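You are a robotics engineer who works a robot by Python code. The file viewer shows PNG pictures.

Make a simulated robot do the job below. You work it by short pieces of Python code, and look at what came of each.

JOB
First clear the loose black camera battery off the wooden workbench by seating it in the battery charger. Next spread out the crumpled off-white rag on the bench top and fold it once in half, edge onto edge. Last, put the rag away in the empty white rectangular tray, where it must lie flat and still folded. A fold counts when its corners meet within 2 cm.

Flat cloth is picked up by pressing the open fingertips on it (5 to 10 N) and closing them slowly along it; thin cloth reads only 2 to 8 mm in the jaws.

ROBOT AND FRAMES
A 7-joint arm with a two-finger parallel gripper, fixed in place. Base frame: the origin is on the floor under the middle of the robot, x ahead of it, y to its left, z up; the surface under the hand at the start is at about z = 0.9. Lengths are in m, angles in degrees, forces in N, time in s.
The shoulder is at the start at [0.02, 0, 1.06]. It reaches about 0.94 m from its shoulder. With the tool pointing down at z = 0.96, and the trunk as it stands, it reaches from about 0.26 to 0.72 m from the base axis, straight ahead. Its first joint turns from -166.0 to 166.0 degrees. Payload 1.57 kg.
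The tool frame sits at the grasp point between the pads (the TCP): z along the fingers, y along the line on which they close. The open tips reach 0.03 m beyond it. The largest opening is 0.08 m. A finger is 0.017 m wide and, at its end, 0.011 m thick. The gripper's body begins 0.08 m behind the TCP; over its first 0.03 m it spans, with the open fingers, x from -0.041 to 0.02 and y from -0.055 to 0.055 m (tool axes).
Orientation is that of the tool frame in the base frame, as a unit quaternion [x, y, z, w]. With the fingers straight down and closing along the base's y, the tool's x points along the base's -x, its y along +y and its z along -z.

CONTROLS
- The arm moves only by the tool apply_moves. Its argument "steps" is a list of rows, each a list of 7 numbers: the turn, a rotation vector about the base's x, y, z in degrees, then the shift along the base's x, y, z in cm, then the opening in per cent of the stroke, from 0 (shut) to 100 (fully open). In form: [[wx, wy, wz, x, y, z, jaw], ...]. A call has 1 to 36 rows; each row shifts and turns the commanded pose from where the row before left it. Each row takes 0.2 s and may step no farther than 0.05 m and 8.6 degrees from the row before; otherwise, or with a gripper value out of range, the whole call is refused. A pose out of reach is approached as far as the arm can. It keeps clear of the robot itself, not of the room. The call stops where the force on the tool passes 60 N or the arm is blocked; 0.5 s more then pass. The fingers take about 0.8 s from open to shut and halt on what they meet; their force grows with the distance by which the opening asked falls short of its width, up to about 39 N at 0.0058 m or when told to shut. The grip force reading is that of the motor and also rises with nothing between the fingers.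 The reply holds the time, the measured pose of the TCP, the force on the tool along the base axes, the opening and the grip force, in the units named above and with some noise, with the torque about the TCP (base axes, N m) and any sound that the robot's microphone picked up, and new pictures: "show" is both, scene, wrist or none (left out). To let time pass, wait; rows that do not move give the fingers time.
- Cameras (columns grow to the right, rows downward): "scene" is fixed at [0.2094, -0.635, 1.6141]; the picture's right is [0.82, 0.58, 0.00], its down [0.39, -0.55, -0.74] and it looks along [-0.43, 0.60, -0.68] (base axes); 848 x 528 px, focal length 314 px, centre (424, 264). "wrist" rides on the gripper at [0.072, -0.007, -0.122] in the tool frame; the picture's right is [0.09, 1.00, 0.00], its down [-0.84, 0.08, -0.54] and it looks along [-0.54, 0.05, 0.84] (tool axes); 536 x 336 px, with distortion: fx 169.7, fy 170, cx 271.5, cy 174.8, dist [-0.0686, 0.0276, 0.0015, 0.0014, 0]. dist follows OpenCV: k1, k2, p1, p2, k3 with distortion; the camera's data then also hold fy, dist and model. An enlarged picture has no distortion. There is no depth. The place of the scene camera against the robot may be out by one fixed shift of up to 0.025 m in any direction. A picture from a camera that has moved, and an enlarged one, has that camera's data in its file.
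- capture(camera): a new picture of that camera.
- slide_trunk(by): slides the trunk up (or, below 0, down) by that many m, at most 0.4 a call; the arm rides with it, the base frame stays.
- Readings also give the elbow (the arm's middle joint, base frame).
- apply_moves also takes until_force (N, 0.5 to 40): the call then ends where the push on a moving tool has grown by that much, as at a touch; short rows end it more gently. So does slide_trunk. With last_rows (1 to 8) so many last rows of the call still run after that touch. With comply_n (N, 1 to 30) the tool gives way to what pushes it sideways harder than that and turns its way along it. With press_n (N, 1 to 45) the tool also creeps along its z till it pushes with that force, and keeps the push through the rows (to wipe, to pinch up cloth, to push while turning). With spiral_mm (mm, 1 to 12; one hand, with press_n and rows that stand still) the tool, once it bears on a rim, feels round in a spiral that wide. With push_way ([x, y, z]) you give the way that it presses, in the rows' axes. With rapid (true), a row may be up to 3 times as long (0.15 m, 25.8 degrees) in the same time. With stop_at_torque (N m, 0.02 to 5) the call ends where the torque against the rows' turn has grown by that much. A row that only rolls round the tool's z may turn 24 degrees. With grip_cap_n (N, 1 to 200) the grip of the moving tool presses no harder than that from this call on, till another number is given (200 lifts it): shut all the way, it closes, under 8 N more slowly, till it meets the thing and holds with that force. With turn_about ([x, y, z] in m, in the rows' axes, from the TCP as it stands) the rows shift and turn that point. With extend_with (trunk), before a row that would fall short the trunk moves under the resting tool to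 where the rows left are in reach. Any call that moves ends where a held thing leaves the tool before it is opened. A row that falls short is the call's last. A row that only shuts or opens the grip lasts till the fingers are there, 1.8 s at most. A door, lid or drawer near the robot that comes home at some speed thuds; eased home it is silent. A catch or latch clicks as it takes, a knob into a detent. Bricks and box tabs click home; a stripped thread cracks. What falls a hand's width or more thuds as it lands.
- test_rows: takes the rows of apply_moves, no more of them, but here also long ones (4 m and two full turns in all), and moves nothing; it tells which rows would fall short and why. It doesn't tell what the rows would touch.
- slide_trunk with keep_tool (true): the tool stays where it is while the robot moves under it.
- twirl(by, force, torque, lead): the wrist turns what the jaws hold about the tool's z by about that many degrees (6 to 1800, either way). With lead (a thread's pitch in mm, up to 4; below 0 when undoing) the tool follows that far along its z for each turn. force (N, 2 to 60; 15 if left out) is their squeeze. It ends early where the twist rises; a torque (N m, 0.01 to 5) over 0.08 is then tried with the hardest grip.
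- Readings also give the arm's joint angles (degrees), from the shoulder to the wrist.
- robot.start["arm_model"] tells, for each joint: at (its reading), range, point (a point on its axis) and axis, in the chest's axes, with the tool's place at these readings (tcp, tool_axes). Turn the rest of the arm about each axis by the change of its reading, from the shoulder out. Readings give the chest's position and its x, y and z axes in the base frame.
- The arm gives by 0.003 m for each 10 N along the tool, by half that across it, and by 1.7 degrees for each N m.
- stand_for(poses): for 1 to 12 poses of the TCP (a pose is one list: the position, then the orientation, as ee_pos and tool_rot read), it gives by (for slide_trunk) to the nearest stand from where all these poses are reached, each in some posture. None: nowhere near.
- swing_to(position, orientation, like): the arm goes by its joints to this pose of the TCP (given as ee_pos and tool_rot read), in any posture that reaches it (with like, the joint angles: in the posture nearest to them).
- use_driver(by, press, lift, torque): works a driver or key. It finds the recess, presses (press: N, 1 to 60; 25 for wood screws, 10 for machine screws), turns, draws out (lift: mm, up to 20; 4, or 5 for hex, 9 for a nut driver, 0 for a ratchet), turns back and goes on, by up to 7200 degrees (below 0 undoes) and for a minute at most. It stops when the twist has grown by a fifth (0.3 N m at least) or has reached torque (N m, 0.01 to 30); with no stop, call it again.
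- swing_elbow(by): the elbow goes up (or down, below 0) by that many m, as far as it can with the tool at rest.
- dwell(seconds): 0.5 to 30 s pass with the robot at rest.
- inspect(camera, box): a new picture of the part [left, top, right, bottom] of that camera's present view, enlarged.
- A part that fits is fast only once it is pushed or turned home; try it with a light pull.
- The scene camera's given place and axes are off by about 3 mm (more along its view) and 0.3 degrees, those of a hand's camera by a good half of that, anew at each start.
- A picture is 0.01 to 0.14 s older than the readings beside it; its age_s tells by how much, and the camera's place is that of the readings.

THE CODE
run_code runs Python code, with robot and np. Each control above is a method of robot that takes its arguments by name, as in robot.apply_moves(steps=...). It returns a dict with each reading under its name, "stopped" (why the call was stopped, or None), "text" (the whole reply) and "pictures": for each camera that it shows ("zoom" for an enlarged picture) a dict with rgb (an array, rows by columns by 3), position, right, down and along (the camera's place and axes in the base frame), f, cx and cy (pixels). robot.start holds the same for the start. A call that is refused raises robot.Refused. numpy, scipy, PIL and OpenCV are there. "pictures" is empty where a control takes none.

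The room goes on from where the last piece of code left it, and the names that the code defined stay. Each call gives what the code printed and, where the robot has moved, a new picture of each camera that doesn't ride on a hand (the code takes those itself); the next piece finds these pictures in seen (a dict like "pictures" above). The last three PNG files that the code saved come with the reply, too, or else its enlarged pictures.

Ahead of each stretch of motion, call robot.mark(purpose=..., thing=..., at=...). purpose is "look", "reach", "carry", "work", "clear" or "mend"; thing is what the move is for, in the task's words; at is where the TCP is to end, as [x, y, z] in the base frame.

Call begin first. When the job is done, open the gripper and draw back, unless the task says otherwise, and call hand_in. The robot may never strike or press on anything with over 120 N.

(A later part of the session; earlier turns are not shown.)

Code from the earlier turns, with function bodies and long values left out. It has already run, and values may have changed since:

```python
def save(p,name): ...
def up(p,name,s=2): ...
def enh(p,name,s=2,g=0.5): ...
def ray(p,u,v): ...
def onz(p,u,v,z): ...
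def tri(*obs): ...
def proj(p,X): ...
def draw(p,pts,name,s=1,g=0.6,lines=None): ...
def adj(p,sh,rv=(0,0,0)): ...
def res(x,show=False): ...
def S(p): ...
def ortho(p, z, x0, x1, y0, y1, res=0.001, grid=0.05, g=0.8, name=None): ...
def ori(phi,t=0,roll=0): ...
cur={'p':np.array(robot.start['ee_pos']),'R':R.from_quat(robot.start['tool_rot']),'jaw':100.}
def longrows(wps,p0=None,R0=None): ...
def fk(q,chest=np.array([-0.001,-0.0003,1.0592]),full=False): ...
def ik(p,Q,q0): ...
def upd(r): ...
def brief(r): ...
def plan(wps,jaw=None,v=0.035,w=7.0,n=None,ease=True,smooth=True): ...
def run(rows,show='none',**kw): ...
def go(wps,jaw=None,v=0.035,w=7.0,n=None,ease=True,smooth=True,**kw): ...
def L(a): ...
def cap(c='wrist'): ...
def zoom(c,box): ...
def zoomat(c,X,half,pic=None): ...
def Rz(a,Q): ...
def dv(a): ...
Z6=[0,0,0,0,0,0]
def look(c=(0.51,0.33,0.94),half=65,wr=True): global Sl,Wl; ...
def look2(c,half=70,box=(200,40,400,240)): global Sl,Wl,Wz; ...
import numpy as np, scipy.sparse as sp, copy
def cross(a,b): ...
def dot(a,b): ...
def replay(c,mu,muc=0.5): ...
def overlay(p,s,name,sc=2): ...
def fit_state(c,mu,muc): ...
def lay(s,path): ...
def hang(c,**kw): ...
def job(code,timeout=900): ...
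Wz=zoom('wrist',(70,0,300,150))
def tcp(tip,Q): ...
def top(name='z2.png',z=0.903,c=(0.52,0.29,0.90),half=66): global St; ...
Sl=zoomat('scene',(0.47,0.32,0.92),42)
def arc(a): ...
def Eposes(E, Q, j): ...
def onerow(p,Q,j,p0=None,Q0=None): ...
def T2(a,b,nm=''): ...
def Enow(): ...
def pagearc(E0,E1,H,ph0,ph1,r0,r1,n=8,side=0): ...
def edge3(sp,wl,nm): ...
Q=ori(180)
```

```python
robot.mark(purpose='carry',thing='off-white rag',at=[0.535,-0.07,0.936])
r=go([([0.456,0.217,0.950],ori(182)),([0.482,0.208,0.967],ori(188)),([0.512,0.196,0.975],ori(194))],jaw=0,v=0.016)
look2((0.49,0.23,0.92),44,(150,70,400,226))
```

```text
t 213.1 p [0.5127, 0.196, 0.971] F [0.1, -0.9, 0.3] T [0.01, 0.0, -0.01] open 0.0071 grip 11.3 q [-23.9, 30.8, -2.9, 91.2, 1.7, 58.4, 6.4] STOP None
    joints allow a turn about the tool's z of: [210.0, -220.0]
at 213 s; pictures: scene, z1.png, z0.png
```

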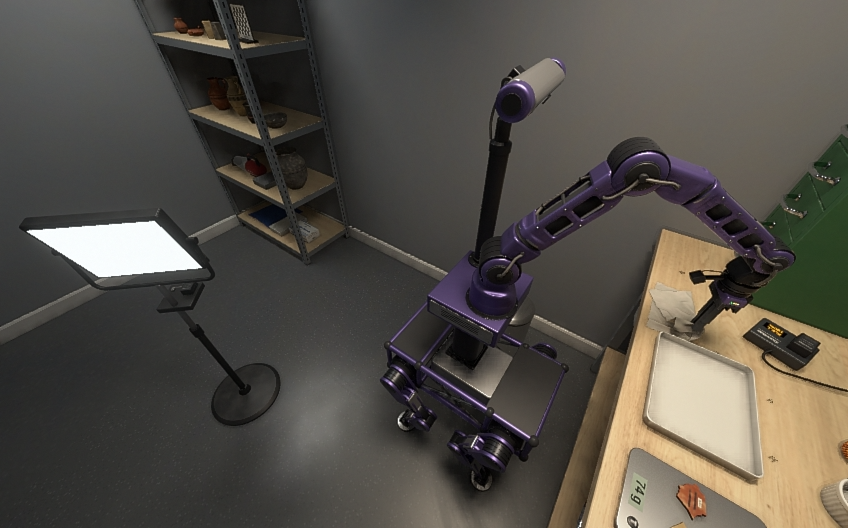

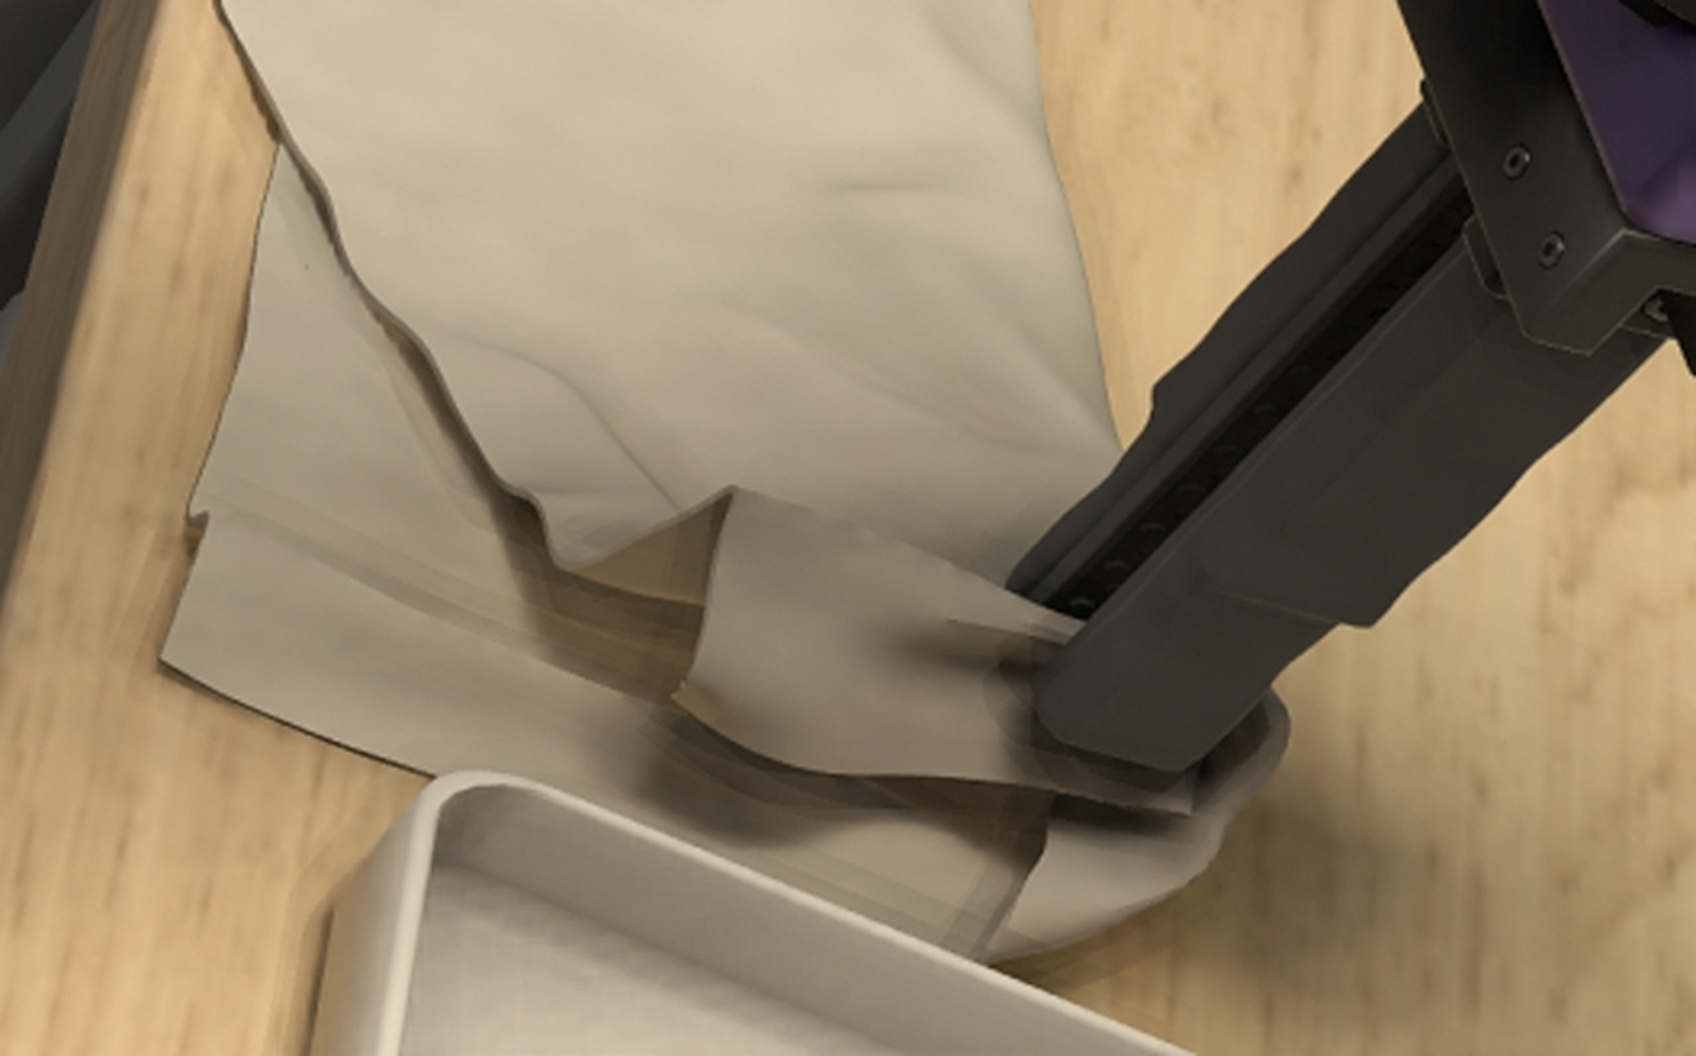

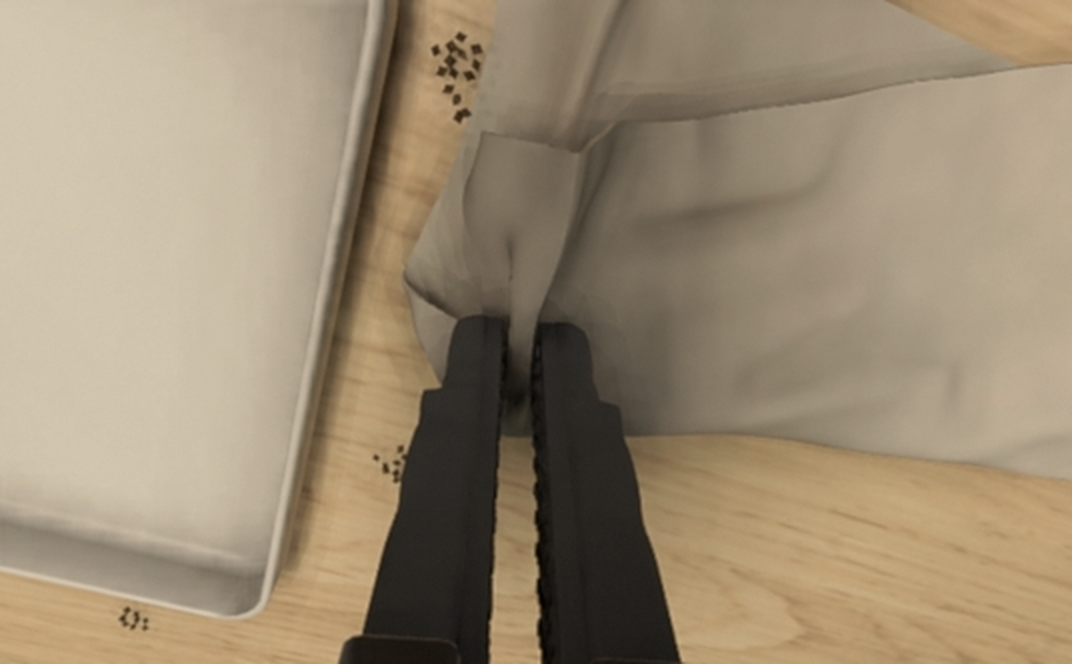

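```python
T2((670,697),(483,131),'C4'); T2((737,487),(578,152),'ridge end')
print('C2',L(onz(Sl,160/2,657/2,0.903)),'pleat',L(onz(Sl,207/2,513/2,0.907)),L(onz(Sl,187/2,518/2,0.903)),L(onz(Sl,278/2,148/2,0.902)))
top(); Wl=cap(); ortho(Wl,0.903,0.37,0.60,0.13,0.45,0.0003,0.02,0.8,'z0.png')
```

```text
C4 [0.4681, 0.1724, 0.9282] [ 0.0001 -0.      0.    ] tool [0.0486, -0.012, 0.0432]
ridge end [0.4626, 0.1904, 0.9529] [-0.0004  0.0001 -0.    ] tool [0.0498, 0.0068, 0.0185]
C2 [0.4156, 0.1663, 0.903] pleat [0.4163, 0.1951, 0.907] [0.4151, 0.197, 0.903] [0.4162, 0.2882, 0.902]
at 214 s; pictures: z2.png, z0.png
```

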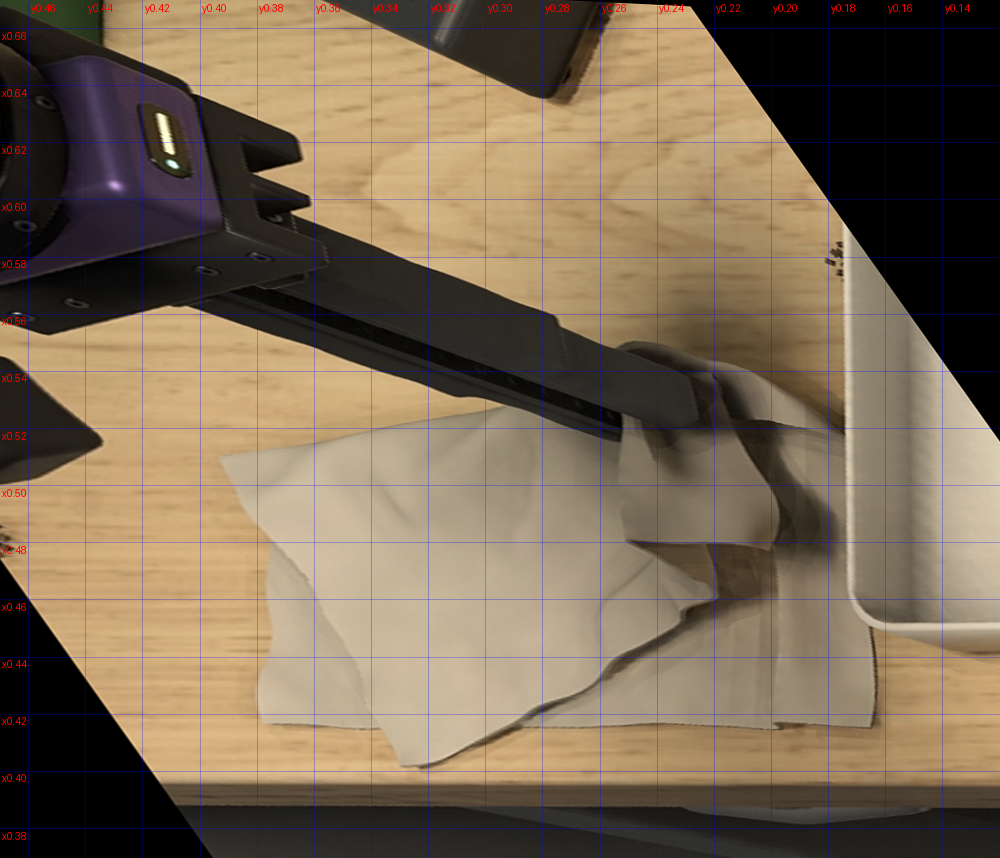

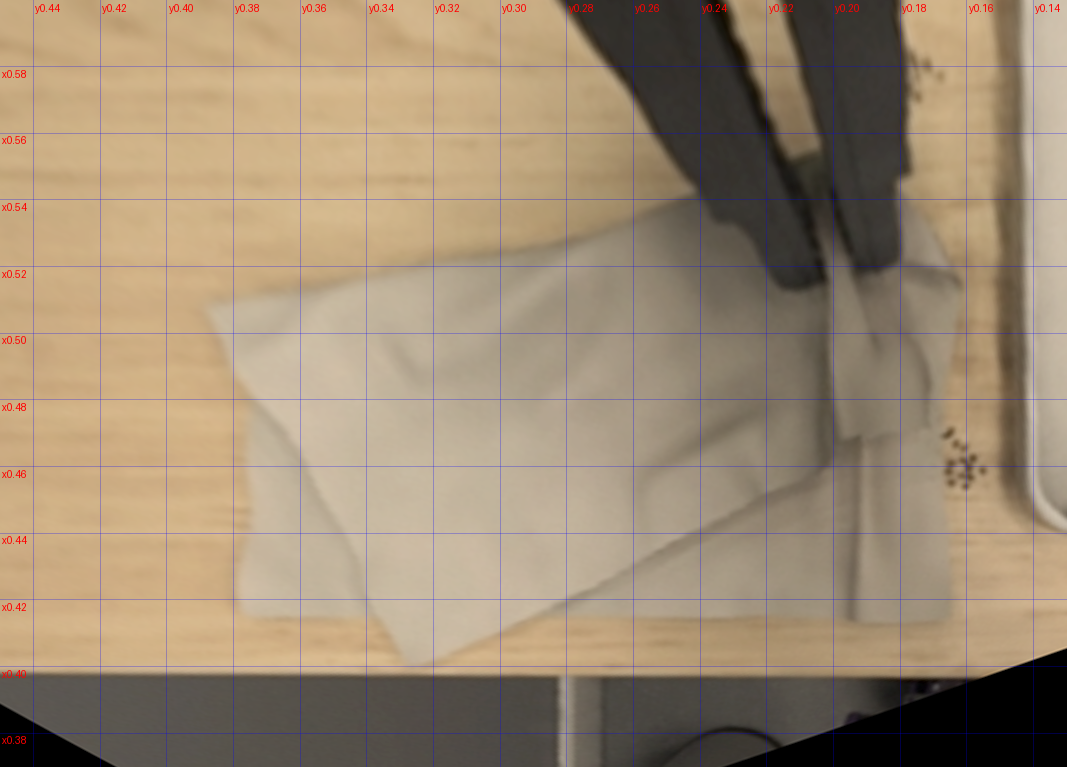

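```python
open('simlib.py','a').write('''
def pinchtop(s,cols,j0=0):
    I=s.I;rows=[16-i for i in cols];o=I[rows,j0];m=I[rows,j0+1];n=I[rows,j0+2]
    idx=list(o)+list(m)+list(n);x0=s.x[idx].copy();c=x0.mean(0);d=x0[:,1]-c[1];k=len(rows);mid=np.r_[np.zeros(k),np.ones(k),np.zeros(k)]
    def f(u):
        x=x0.copy();w=s.h*(1-u)+u*0.003;x[:,1]=c[1]+np.sign(d)*(1-mid)*w;x[:,2]+=mid*np.sqrt(np.maximum(s.h**2-w**2,0));return x
    pinpath(s,idx,f,0.4);p=c.copy();p[2]=0;s.grab(idx,p,R.identity());s.unp=(idx,x0,f,p.copy());return p
def cp(s):
    t=s.copy();t.k0=s.k0.copy();return t
def z2(s,txt=''):
    im=render(s,size=440).crop((120,130,410,350));ImageDraw.Draw(im).text((3,3),txt,fill=(0,0,0));return im
''')
job('''
mats=[(0.012,0.5,15,'alt',20),(0.012,0.7,12,'u1',10),(0.013,0.4,20,'u2',15)]
def ev(m):
    s=folded(*m,x0=0.400);s.tray=False;p=pinchtop(s,[3,4],1);o=[]
    path(s,[(0.456,0.217,0.018,0,2),(0.482,0.208,0.035,0,8),(0.512,0.196,0.04,0,14)],v=0.08);o.append(z2(s,es(s)))
    c2=s.x[s.cor[1]];tx=c2[0]+0.0475;ty=c2[1]+0.038
    for W in ([(0.49,0.198,0.03,0,8),(tx,ty,0.003,0,0)],[(0.512,0.19,0.004,0,14),(0.485,0.193,0.003,0,7),(tx,ty,0.003,0,0)],[(0.50,0.225,0.09,0,8),(tx,ty+0.04,0.09,0,0),(tx,ty+0.008,0.04,0,0),(tx,ty,0.003,0,0)],[(0.48,0.20,0.02,0,4),(tx-0.015,ty+0.01,0.01,0,-6),(tx,ty,0.003,0,0)]):
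        t=cp(s);path(t,W,v=0.08);t.step(0.1);o.append(z2(t,es(t)))
    return o
if __name__=='__main__':
  with Pool(2) as P: r=P.map(ev,mats,1)
  sheet(sum(r,[]),'z0.png',5)
''')
```

```text
52
at 214 s; pictures: z0.png
```

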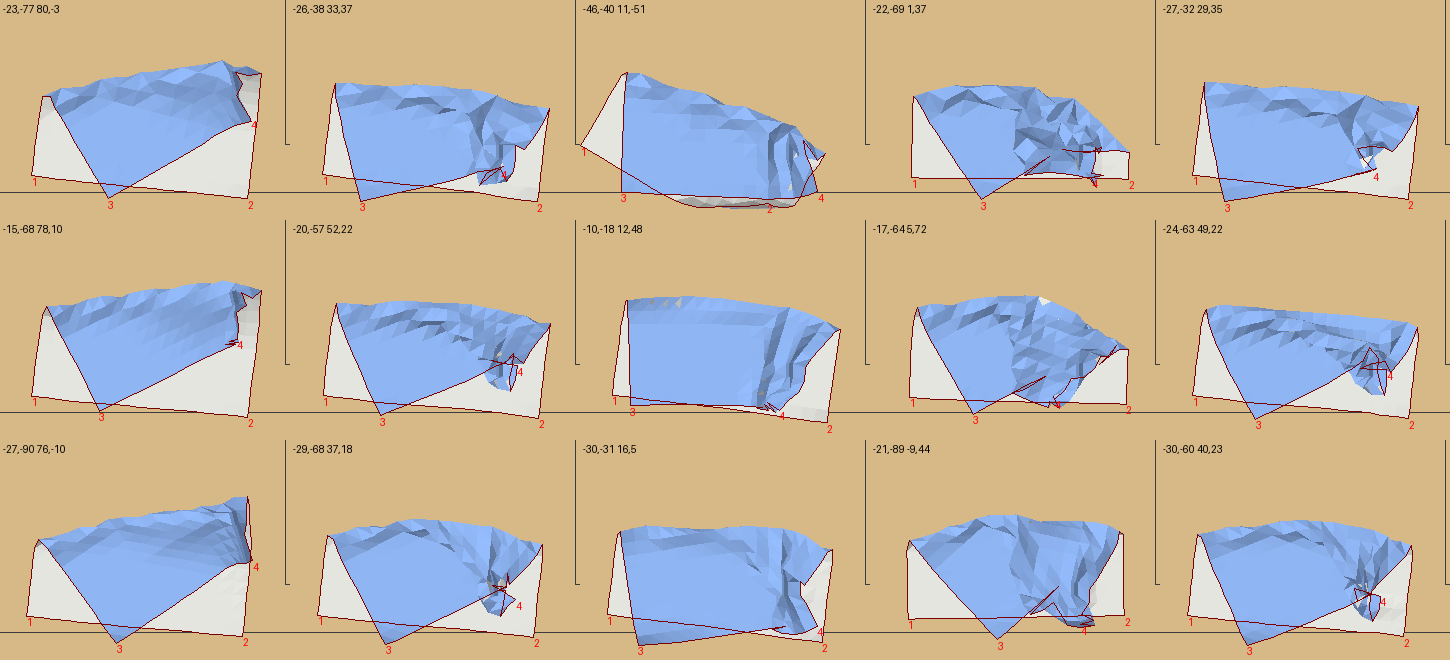

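```python
job('''
mats=[(0.012,0.7,12,'u1',10),(0.013,0.5,20,'u2',15)]
def ev(a):
    m,h,Hc=a
    s=folded(*m,x0=0.415);s.tray=False;p=pinchtop(s,[3,4],0);o=[]
    path(s,[(p[0]+0.01,p[1]-0.004,0.018,0,2),(p[0]+0.035,p[1]-0.012,0.035,0,8),(p[0]+0.055,p[1]-0.025,0.04,0,14)],v=0.1);o.append(z2(s,es(s)))
    c2=s.x[s.cor[1]];tx=c2[0]+0.0475;ty=c2[1]+0.0245;q=s.p
    path(s,[(q[0]-0.008,q[1]-0.005,h+0.004,0,11),((q[0]+tx)/2-0.01,q[1]-0.002,h,0,3),(tx,ty-0.004,h,0,-3),(tx,ty,0.001,0,0)],v=0.08);o.append(z2(s,es(s)))
    unpinch(s);o.append(z2(s,es(s)))
    I=s.I;idx=[I[-1,-1],I[-2,-1],I[-1,-2]];p0=s.x[idx].mean(0);s.grab(idx,p0,R.identity());c1=s.x[s.cor[0]]+[0.004,-0.004,0.005]
    s.move(p0+(c1-p0)*0.3+[0.012,-0.005,Hc],None,0.5);s.move(c1+[0.008,-0.005,Hc*0.7],None,0.4);o.append(z2(s,es(s)));c1=s.x[s.cor[0]]+[0.004,-0.004,0.005];s.move(c1,None,0.5);s.pin=None;s.step(0.2);o.append(z2(s,es(s)))
    return o
if __name__=='__main__':
  with Pool(2) as P: r=P.map(ev,[(m,h,Hc) for m in mats for h,Hc in ((0.004,0.02),(0.016,0.05))],1)
  sheet(sum(r,[]),'z0.png',5)
''')
```

```text
29
at 214 s; pictures: z0.png
```

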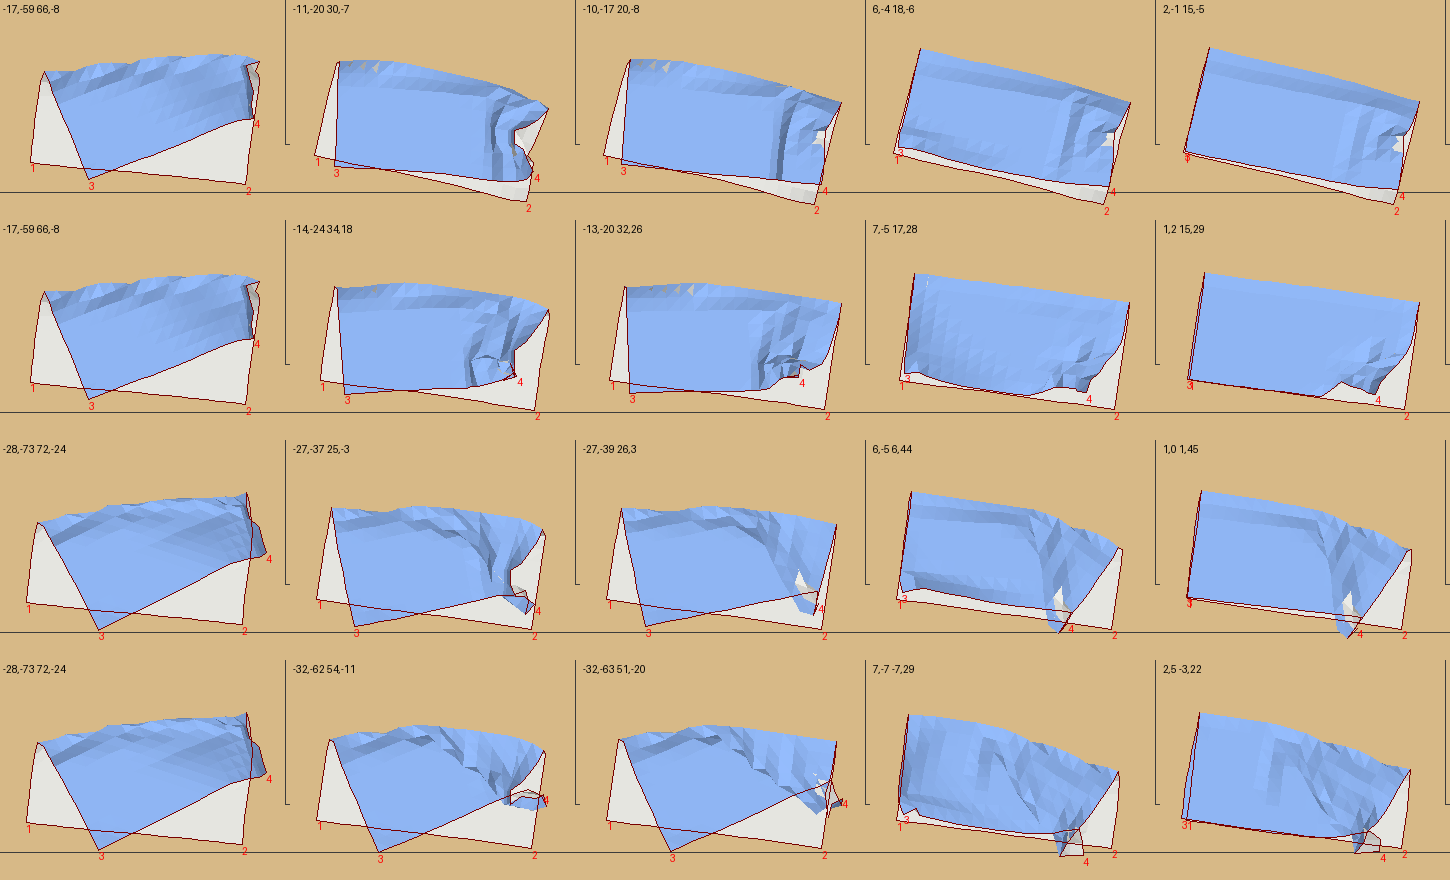

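```python
open('simlib.py','a').write('''
def pullc(s,idx,k,off,Hc,snap=None):
    p0=s.x[idx].mean(0);s.grab(idx,p0,R.identity());off=np.array(off);c1=s.x[s.cor[k]]+off
    s.move(p0+(c1-p0)*0.3+[0.25*Hc,0,Hc],None,0.5);s.move(c1+[0.15*Hc,0,Hc*0.7],None,0.4);c1=s.x[s.cor[k]]+off;s.move(c1,None,0.5);s.pin=None;s.step(0.2)
''')
job('''
mats=[(0.012,0.7,12,'u1',10),(0.013,0.5,20,'u2',15),(0.012,0.8,15,'alt',20)]
def ev(a):
    m,back,Hc=a
    s=folded(*m,x0=0.415);s.tray=False;p=pinchtop(s,[3,4],0);o=[]
    path(s,[(p[0]+0.01,p[1]-0.004,0.018,0,2),(p[0]+0.035,p[1]-0.012,0.035,0,8),(p[0]+0.055,p[1]-0.025,0.04,0,14)],v=0.1)
    q=s.p;path(s,[(q[0]-back,q[1]-0.003,0.012,0,12)],v=0.08);s.pin=None;s.step(0.2);o.append(z2(s,es(s)));I=s.I
    pullc(s,[I[-1,-1],I[-2,-1],I[-1,-2]],0,[0.002,-0.002,0.005],Hc);o.append(z2(s,es(s)))
    pullc(s,[I[-1,0],I[-2,0],I[-1,1]],1,[0.004,0.004,0.005],0.025);o.append(z2(s,es(s)))
    return o
if __name__=='__main__':
  with Pool(2) as P: r=P.map(ev,[(m,b,Hc) for m in mats for b,Hc in ((0.005,0.015),(0.005,0.05))],1)
  sheet(sum(r,[]),'z0.png',6)
''')
```

```text
49
at 214 s; pictures: z0.png
```

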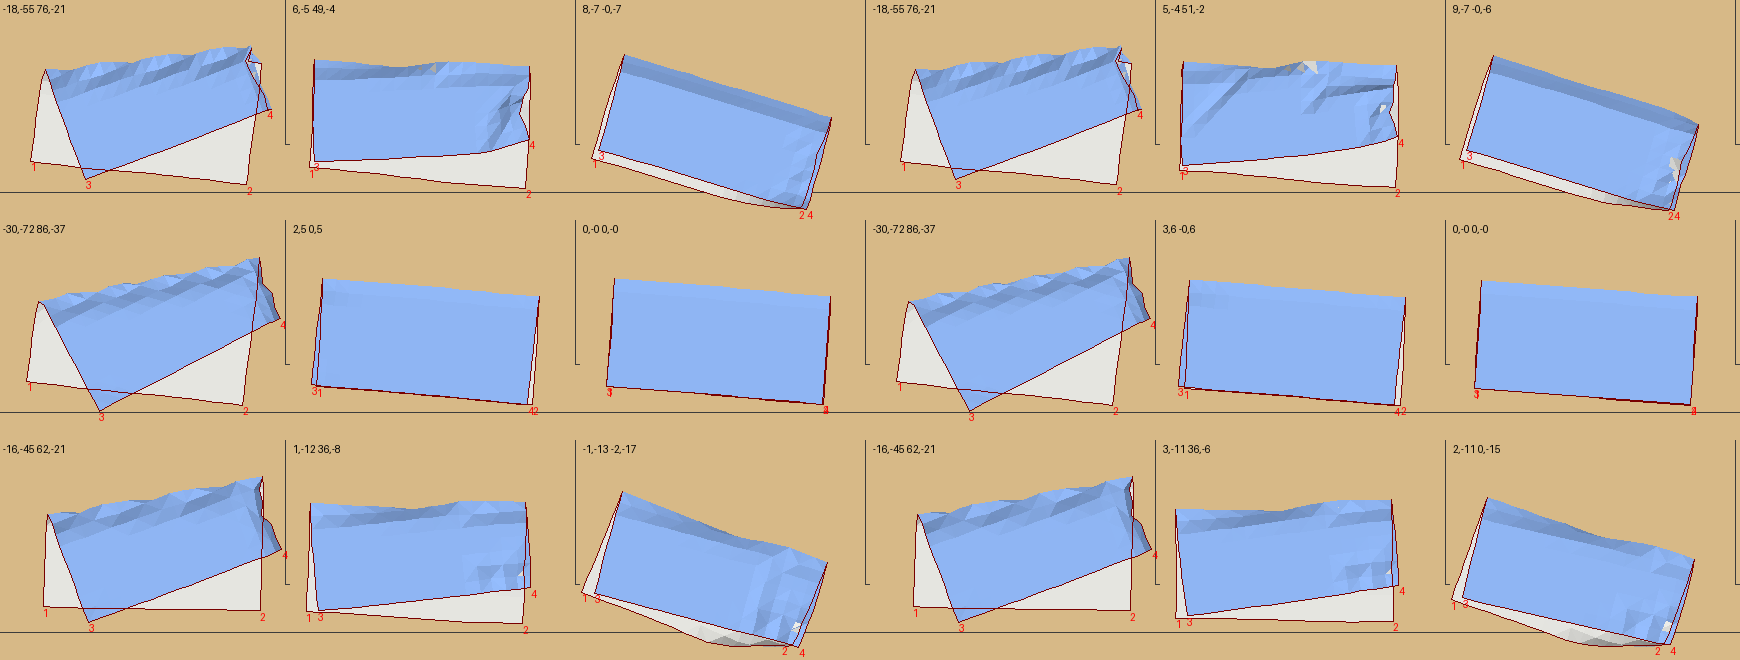

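```python
robot.mark(purpose='mend',thing='off-white rag',at=[0.497,0.197,0.943])
r=go([([0.503,0.196,0.958],ori(193)),([0.497,0.196,0.943],ori(191))],jaw=0,v=0.012)
r=run([Z6+[20],[0,0,0,0,0,0.1,30]])
robot.mark(purpose='mend',thing='off-white rag',at=[0.401,0.327,0.931])
w=[([0.497,0.197,0.978],ori(190)),([0.455,0.262,0.985],ori(185)),([0.408,0.320,0.966],ori(180))]
rows=plan(w,v=0.035); n=len(rows)
for i,q in enumerate(rows): q[6]=30. if i<3 else float(max(0,30-(i-2)*10))
r=run(rows)
look2((0.46,0.28,0.91),50,(110,80,390,255)); top()
```

```text
t 214.9 p [0.4953, 0.1952, 0.943] F [0.0, 0.2, 0.4] T [0.02, -0.02, 0.01] open 0.007 grip 11.9 q [-24.9, 30.4, -3.3, 97.0, 2.2, 52.3, 9.7] STOP None
    joints allow a turn about the tool's z of: [200.0, -230.0]
t 215.8 p [0.4949, 0.1945, 0.9446] F [-0.3, 0.1, 0.7] T [0.0, 0.0, -0.02] open 0.0238 grip 0.0 q [-24.9, 30.3, -3.3, 97.0, 2.1, 52.4, 9.7] STOP None
    joints allow a turn about the tool's z of: [200.0, -230.0]
t 217.7 p [0.4081, 0.3216, 0.968] F [0.4, -1.0, -0.2] T [0.02, 0.04, -0.01] open 0.0001 grip 29.6 q [-41.6, 27.4, -2.5, 97.5, 1.3, 55.3, 38.6] STOP None
    joints allow a turn about the tool's z of: [180.0, -260.0]
at 218 s; pictures: scene, z1.png, z0.png, z2.png
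```

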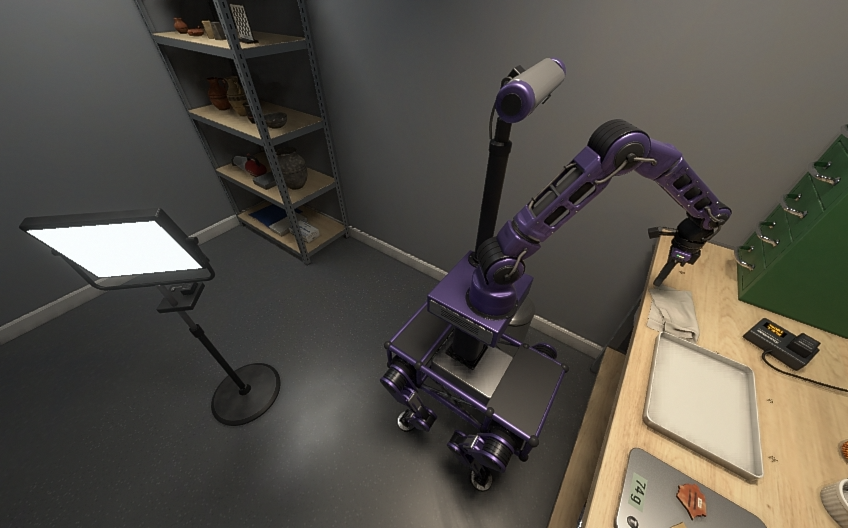

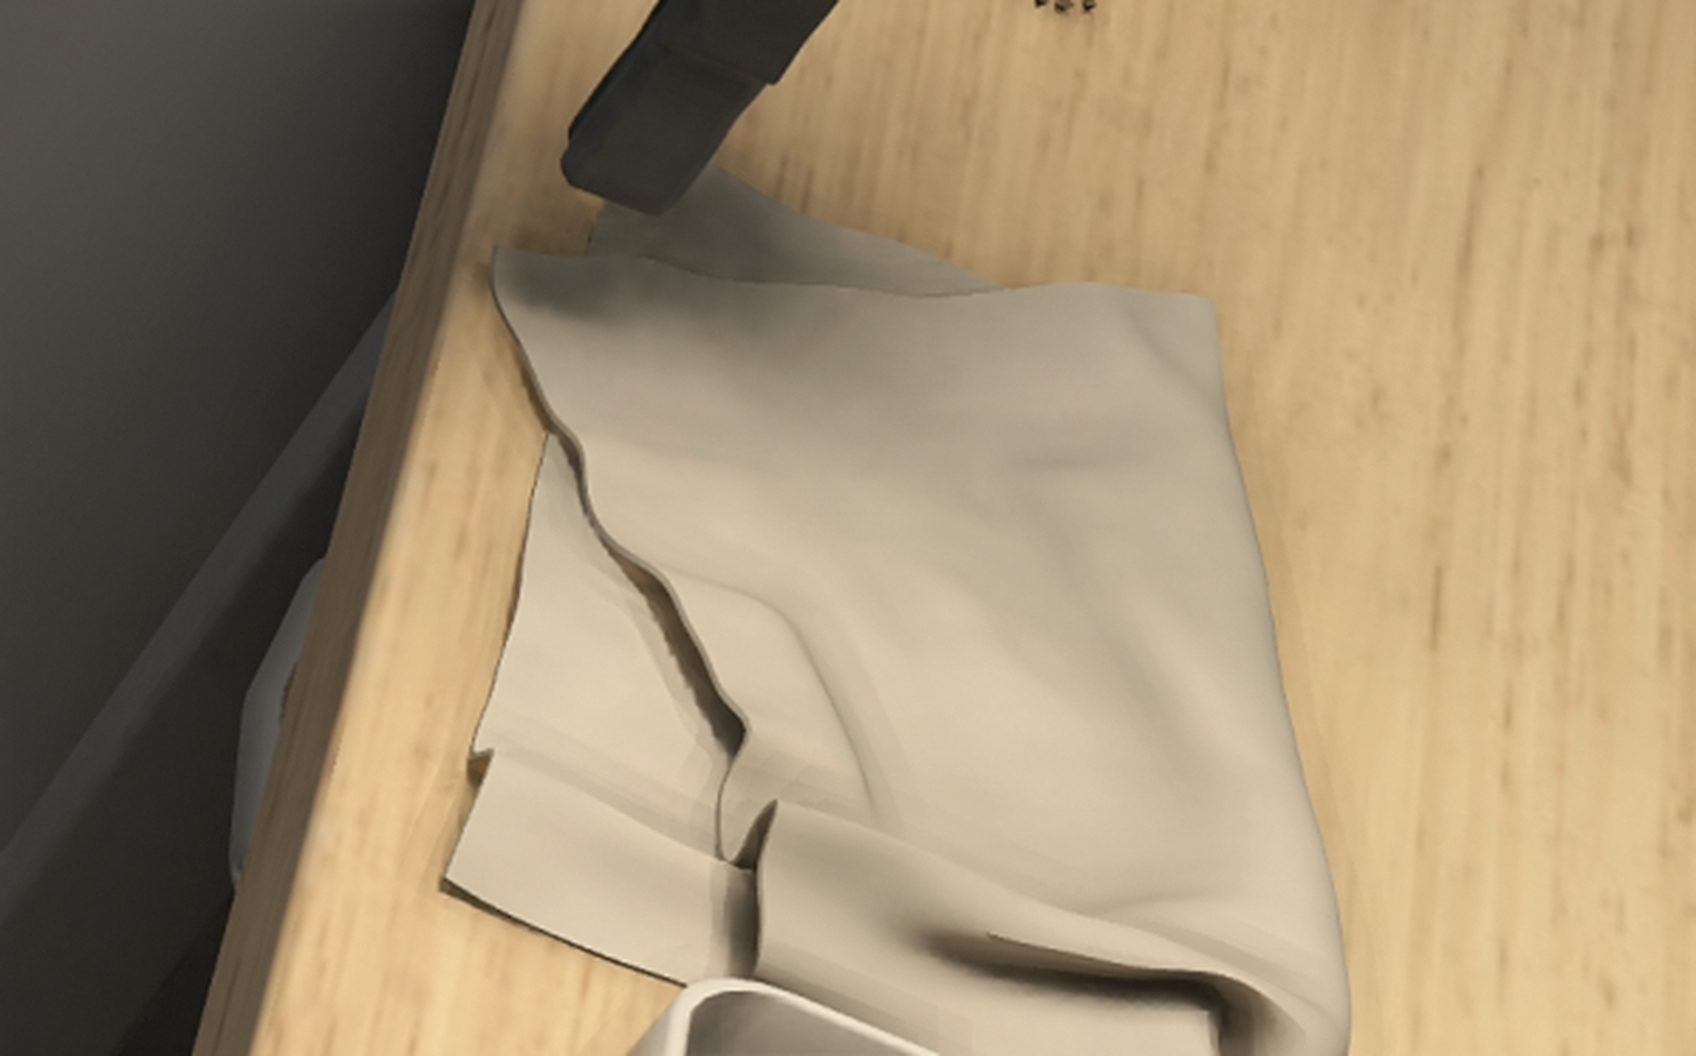

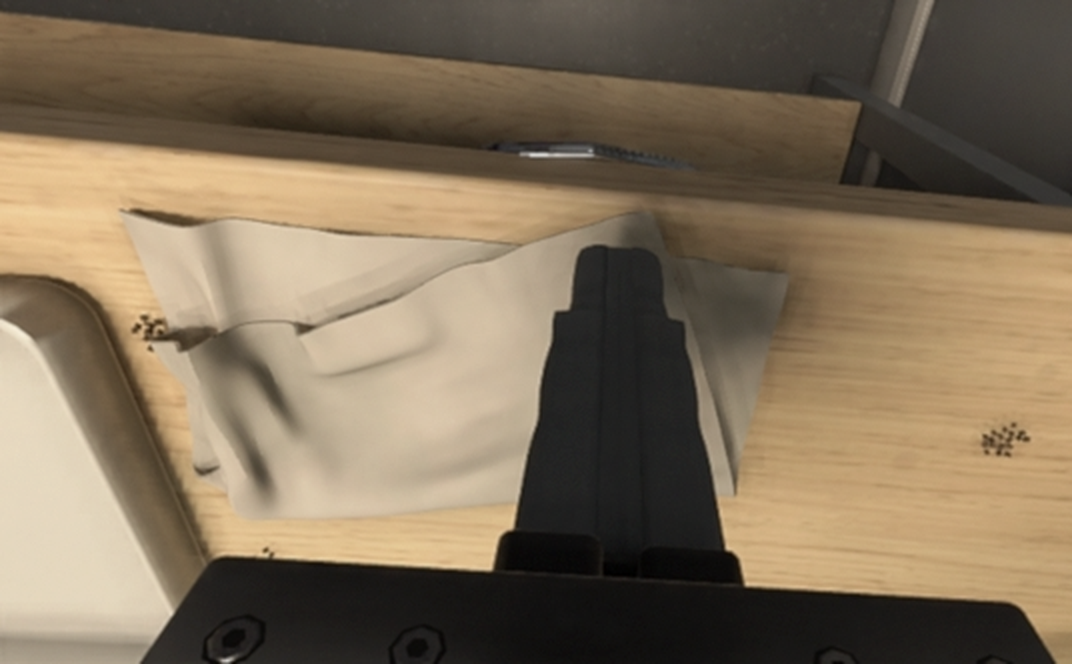

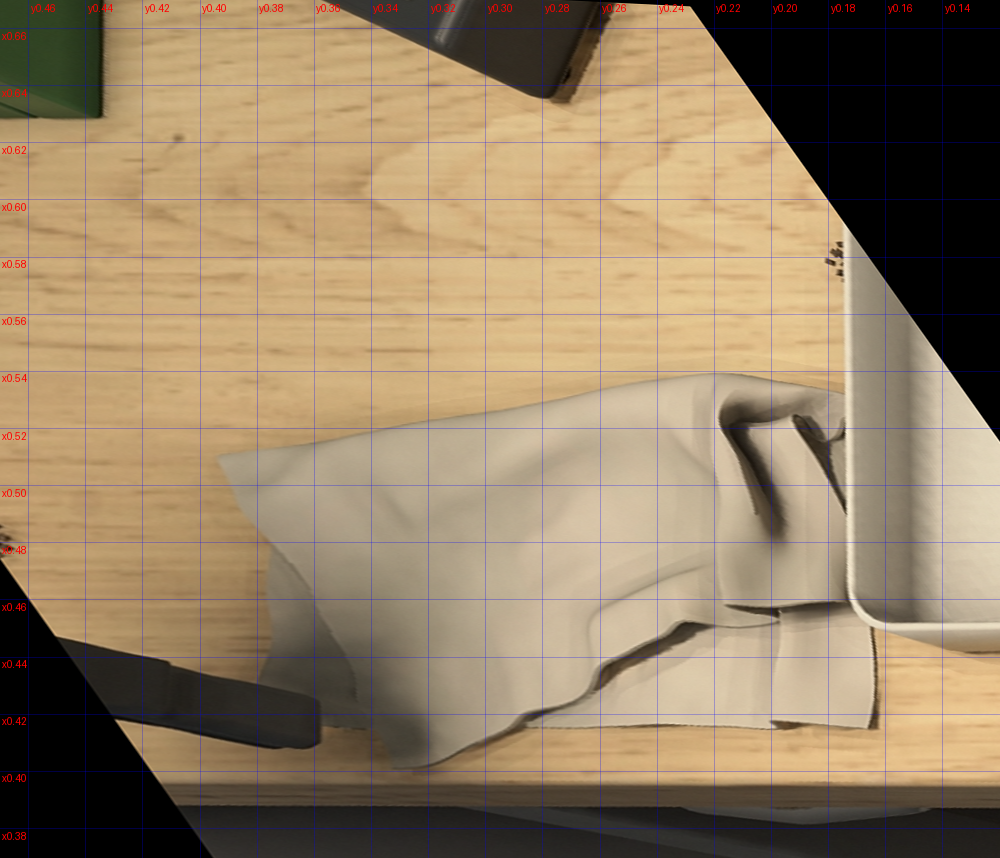

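```python
C3=T2((496,246),(652,211),'C3'); print('C1',L(onz(Wz,787/2,273/2,0.902)),'low edge',L(onz(Wz,680/2,258/2,0.902)),L(onz(Wz,520/2,244/2,0.902)),'C2',L(onz(Wz,120/2,210/2,0.903)))
```

```text
C3 [0.3997, 0.33, 0.9042] [-0.0012 -0.0001 -0.0004] tool [0.0081, 0.0087, 0.0638]
C1 [0.4158, 0.3769, 0.902] low edge [0.4138, 0.341, 0.902] [0.4138, 0.2892, 0.902] C2 [0.4137, 0.1657, 0.903]
at 218 s; pictures: none, as the robot has not moved
```

```python
robot.mark(purpose='mend',thing='off-white rag',at=[0.404,0.373,0.931])
r=go([([0.402,0.324,0.950],ori(186)),([0.401,0.3245,0.937],ori(189))],jaw=0,v=0.012)
d=(np.array([0.4008,0.3245])-cur['p'][:2])*100
r=run([[0,0,0,float(d[0]),float(d[1]),-0.2,0]]+[[0,0,0,0,0,-0.2,0]]*5,until_force=2.5)
r=run([Z6+[0]]*2+[[0,0,-2.2*k,0.03*k,0.6*k,0,0] for k in (0.5,1,1,1,1,1,1,0.5)],press_n=4)
look2((0.46,0.28,0.91),50,(110,80,390,255)); top()
```

```text
t 219.0 p [0.4025, 0.3252, 0.9349] F [0.1, 0.5, -1.0] T [0.03, 0.01, 0.01] open 0.0001 grip 29.3 q [-40.7, 29.6, -0.3, 100.0, 0.1, 50.3, 31.1] STOP None
    joints allow a turn about the tool's z of: [190.0, -250.0]
t 220.3 p [0.4008, 0.3243, 0.9319] F [0.3, 0.8, 0.9] T [0.01, 0.01, -0.02] open 0.0001 grip 30.0 q [-40.7, 29.6, -0.3, 100.6, 0.1, 49.7, 31.2] STOP stopped in row 4: the force on the tool changed by as much as was asked; the commanded pose now lies on the row's line, as far along as the tool got
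    joints allow a turn about the tool's z of: [190.0, -250.0]
    stopped in row 4: the force on the tool changed by as much as was asked; the commanded pose now lies on the row's line, as far along as the tool got
t 222.8 p [0.4034, 0.364, 0.9322] F [-0.4, -1.3, 2.0] T [-0.02, -0.03, 0.01] open 0.0001 grip 29.5 q [-46.2, 33.6, -3.4, 93.9, 2.3, 52.4, 48.2] STOP None
    joints allow a turn about the tool's z of: [160.0, -260.0]
at 223 s; pictures: scene, z1.png, z0.png, z2.png
```

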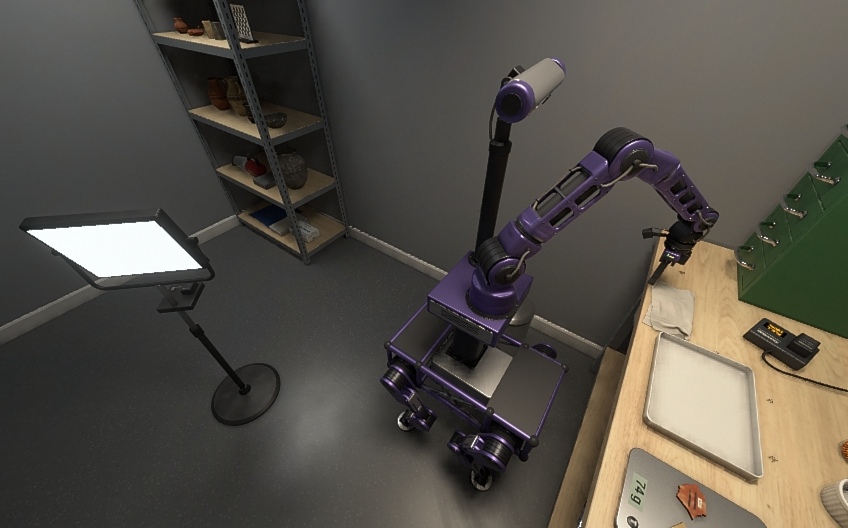

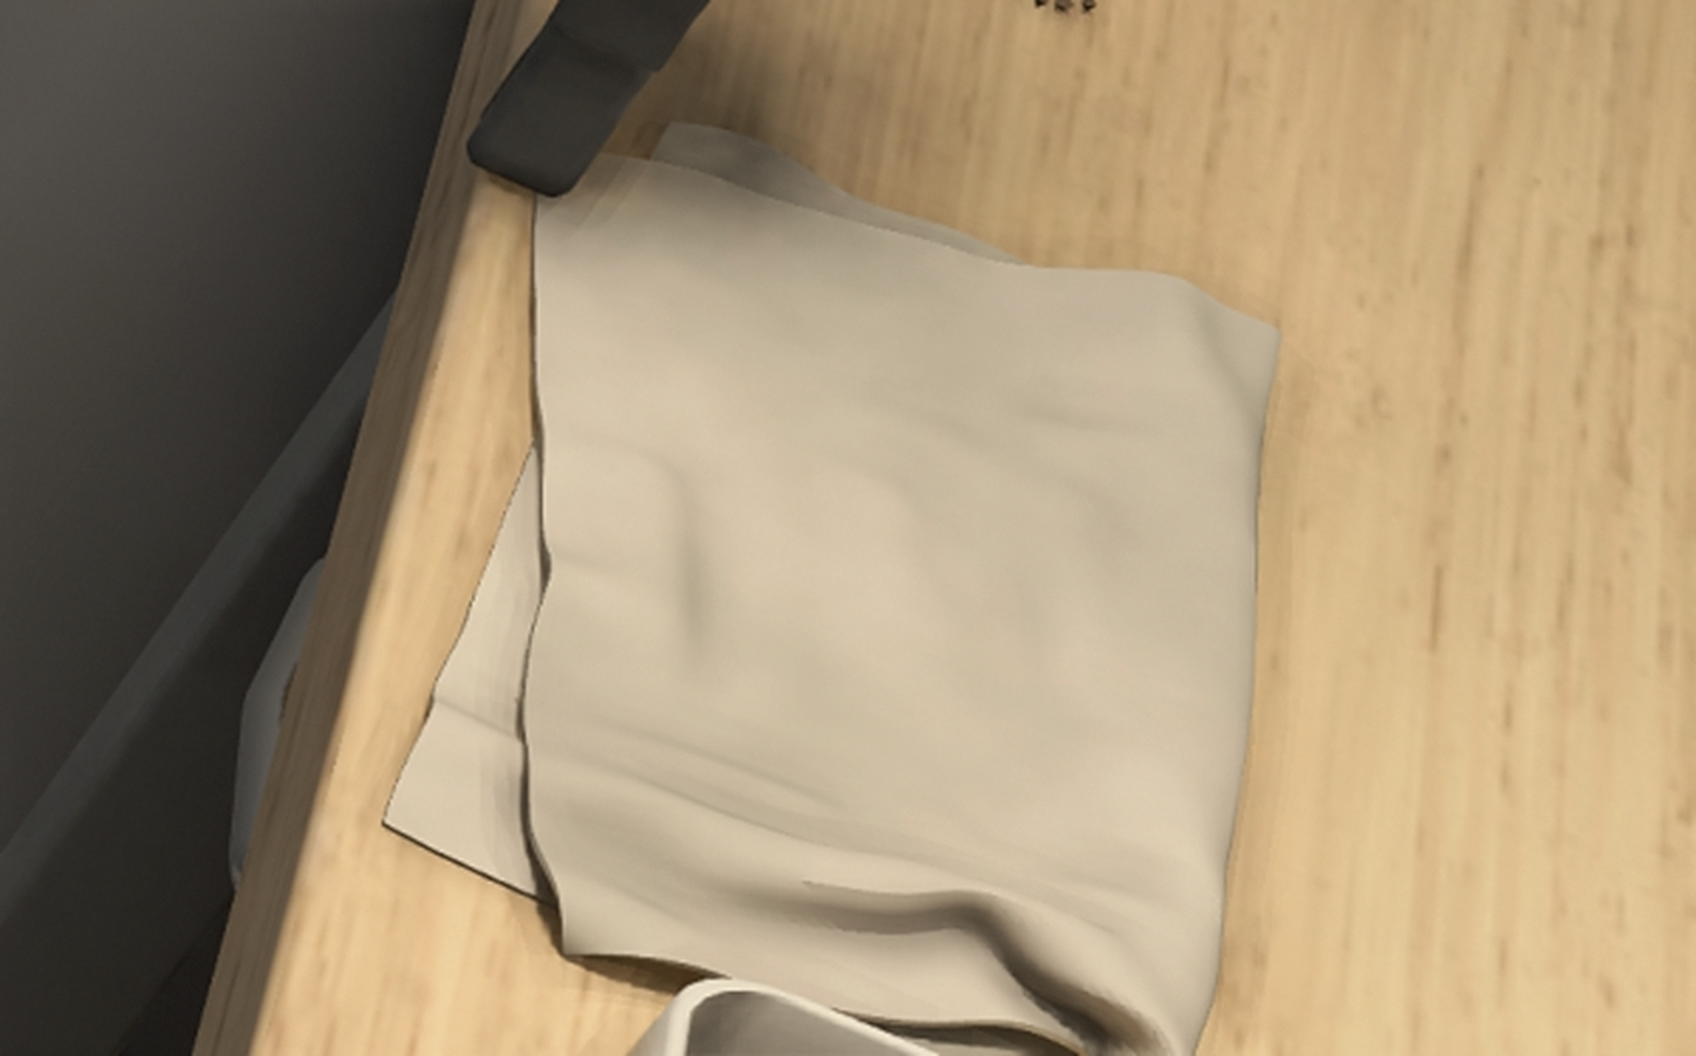

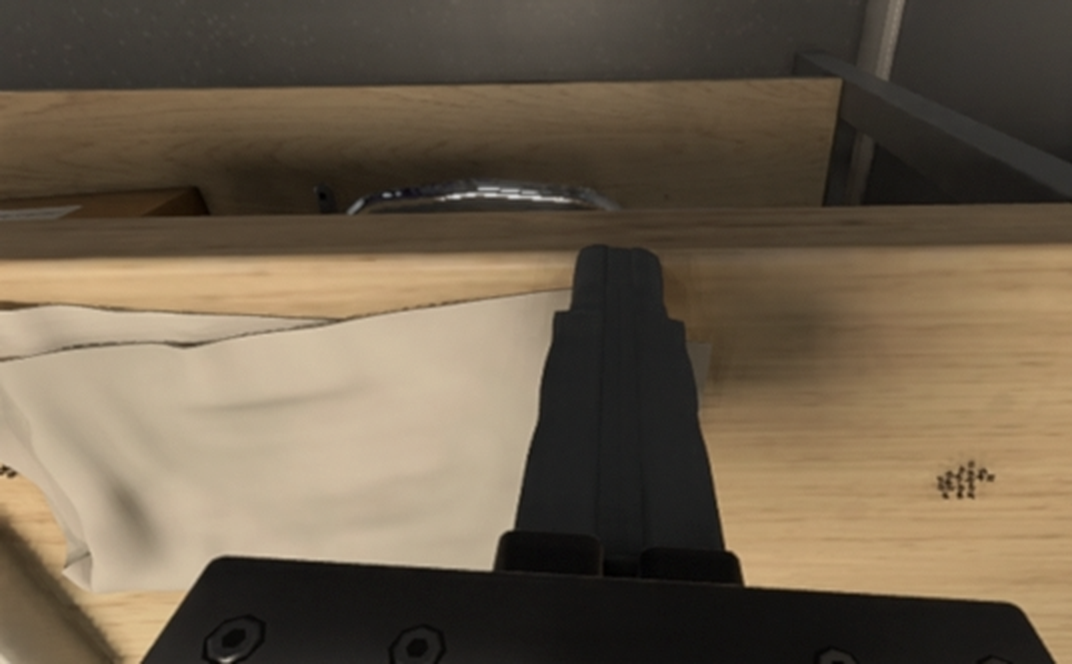

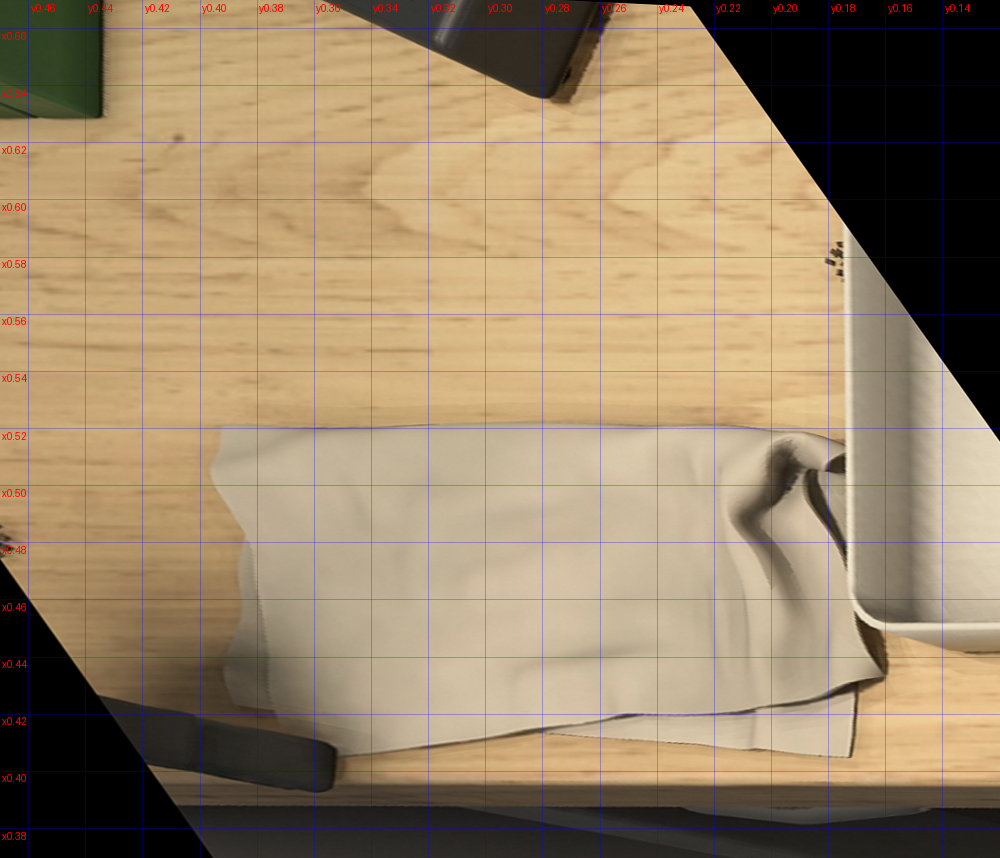

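```python
r=run([[0,0,-1.6*k,0.25*k,0.56*k,0,0] for k in (0.5,1,1,1,1,0.5)],press_n=4)
look2((0.46,0.28,0.91),50,(110,80,390,255)); top()
```

```text
t 224.4 p [0.4154, 0.3936, 0.9318] F [-1.6, 0.2, 5.6] T [-0.05, 0.02, -0.03] open 0.0001 grip 29.4 q [-48.3, 37.7, -5.0, 86.7, 3.6, 55.7, 56.7] STOP None
    joints allow a turn about the tool's z of: [150.0, -270.0]
at 224 s; pictures: scene, z1.png, z0.png, z2.png
```

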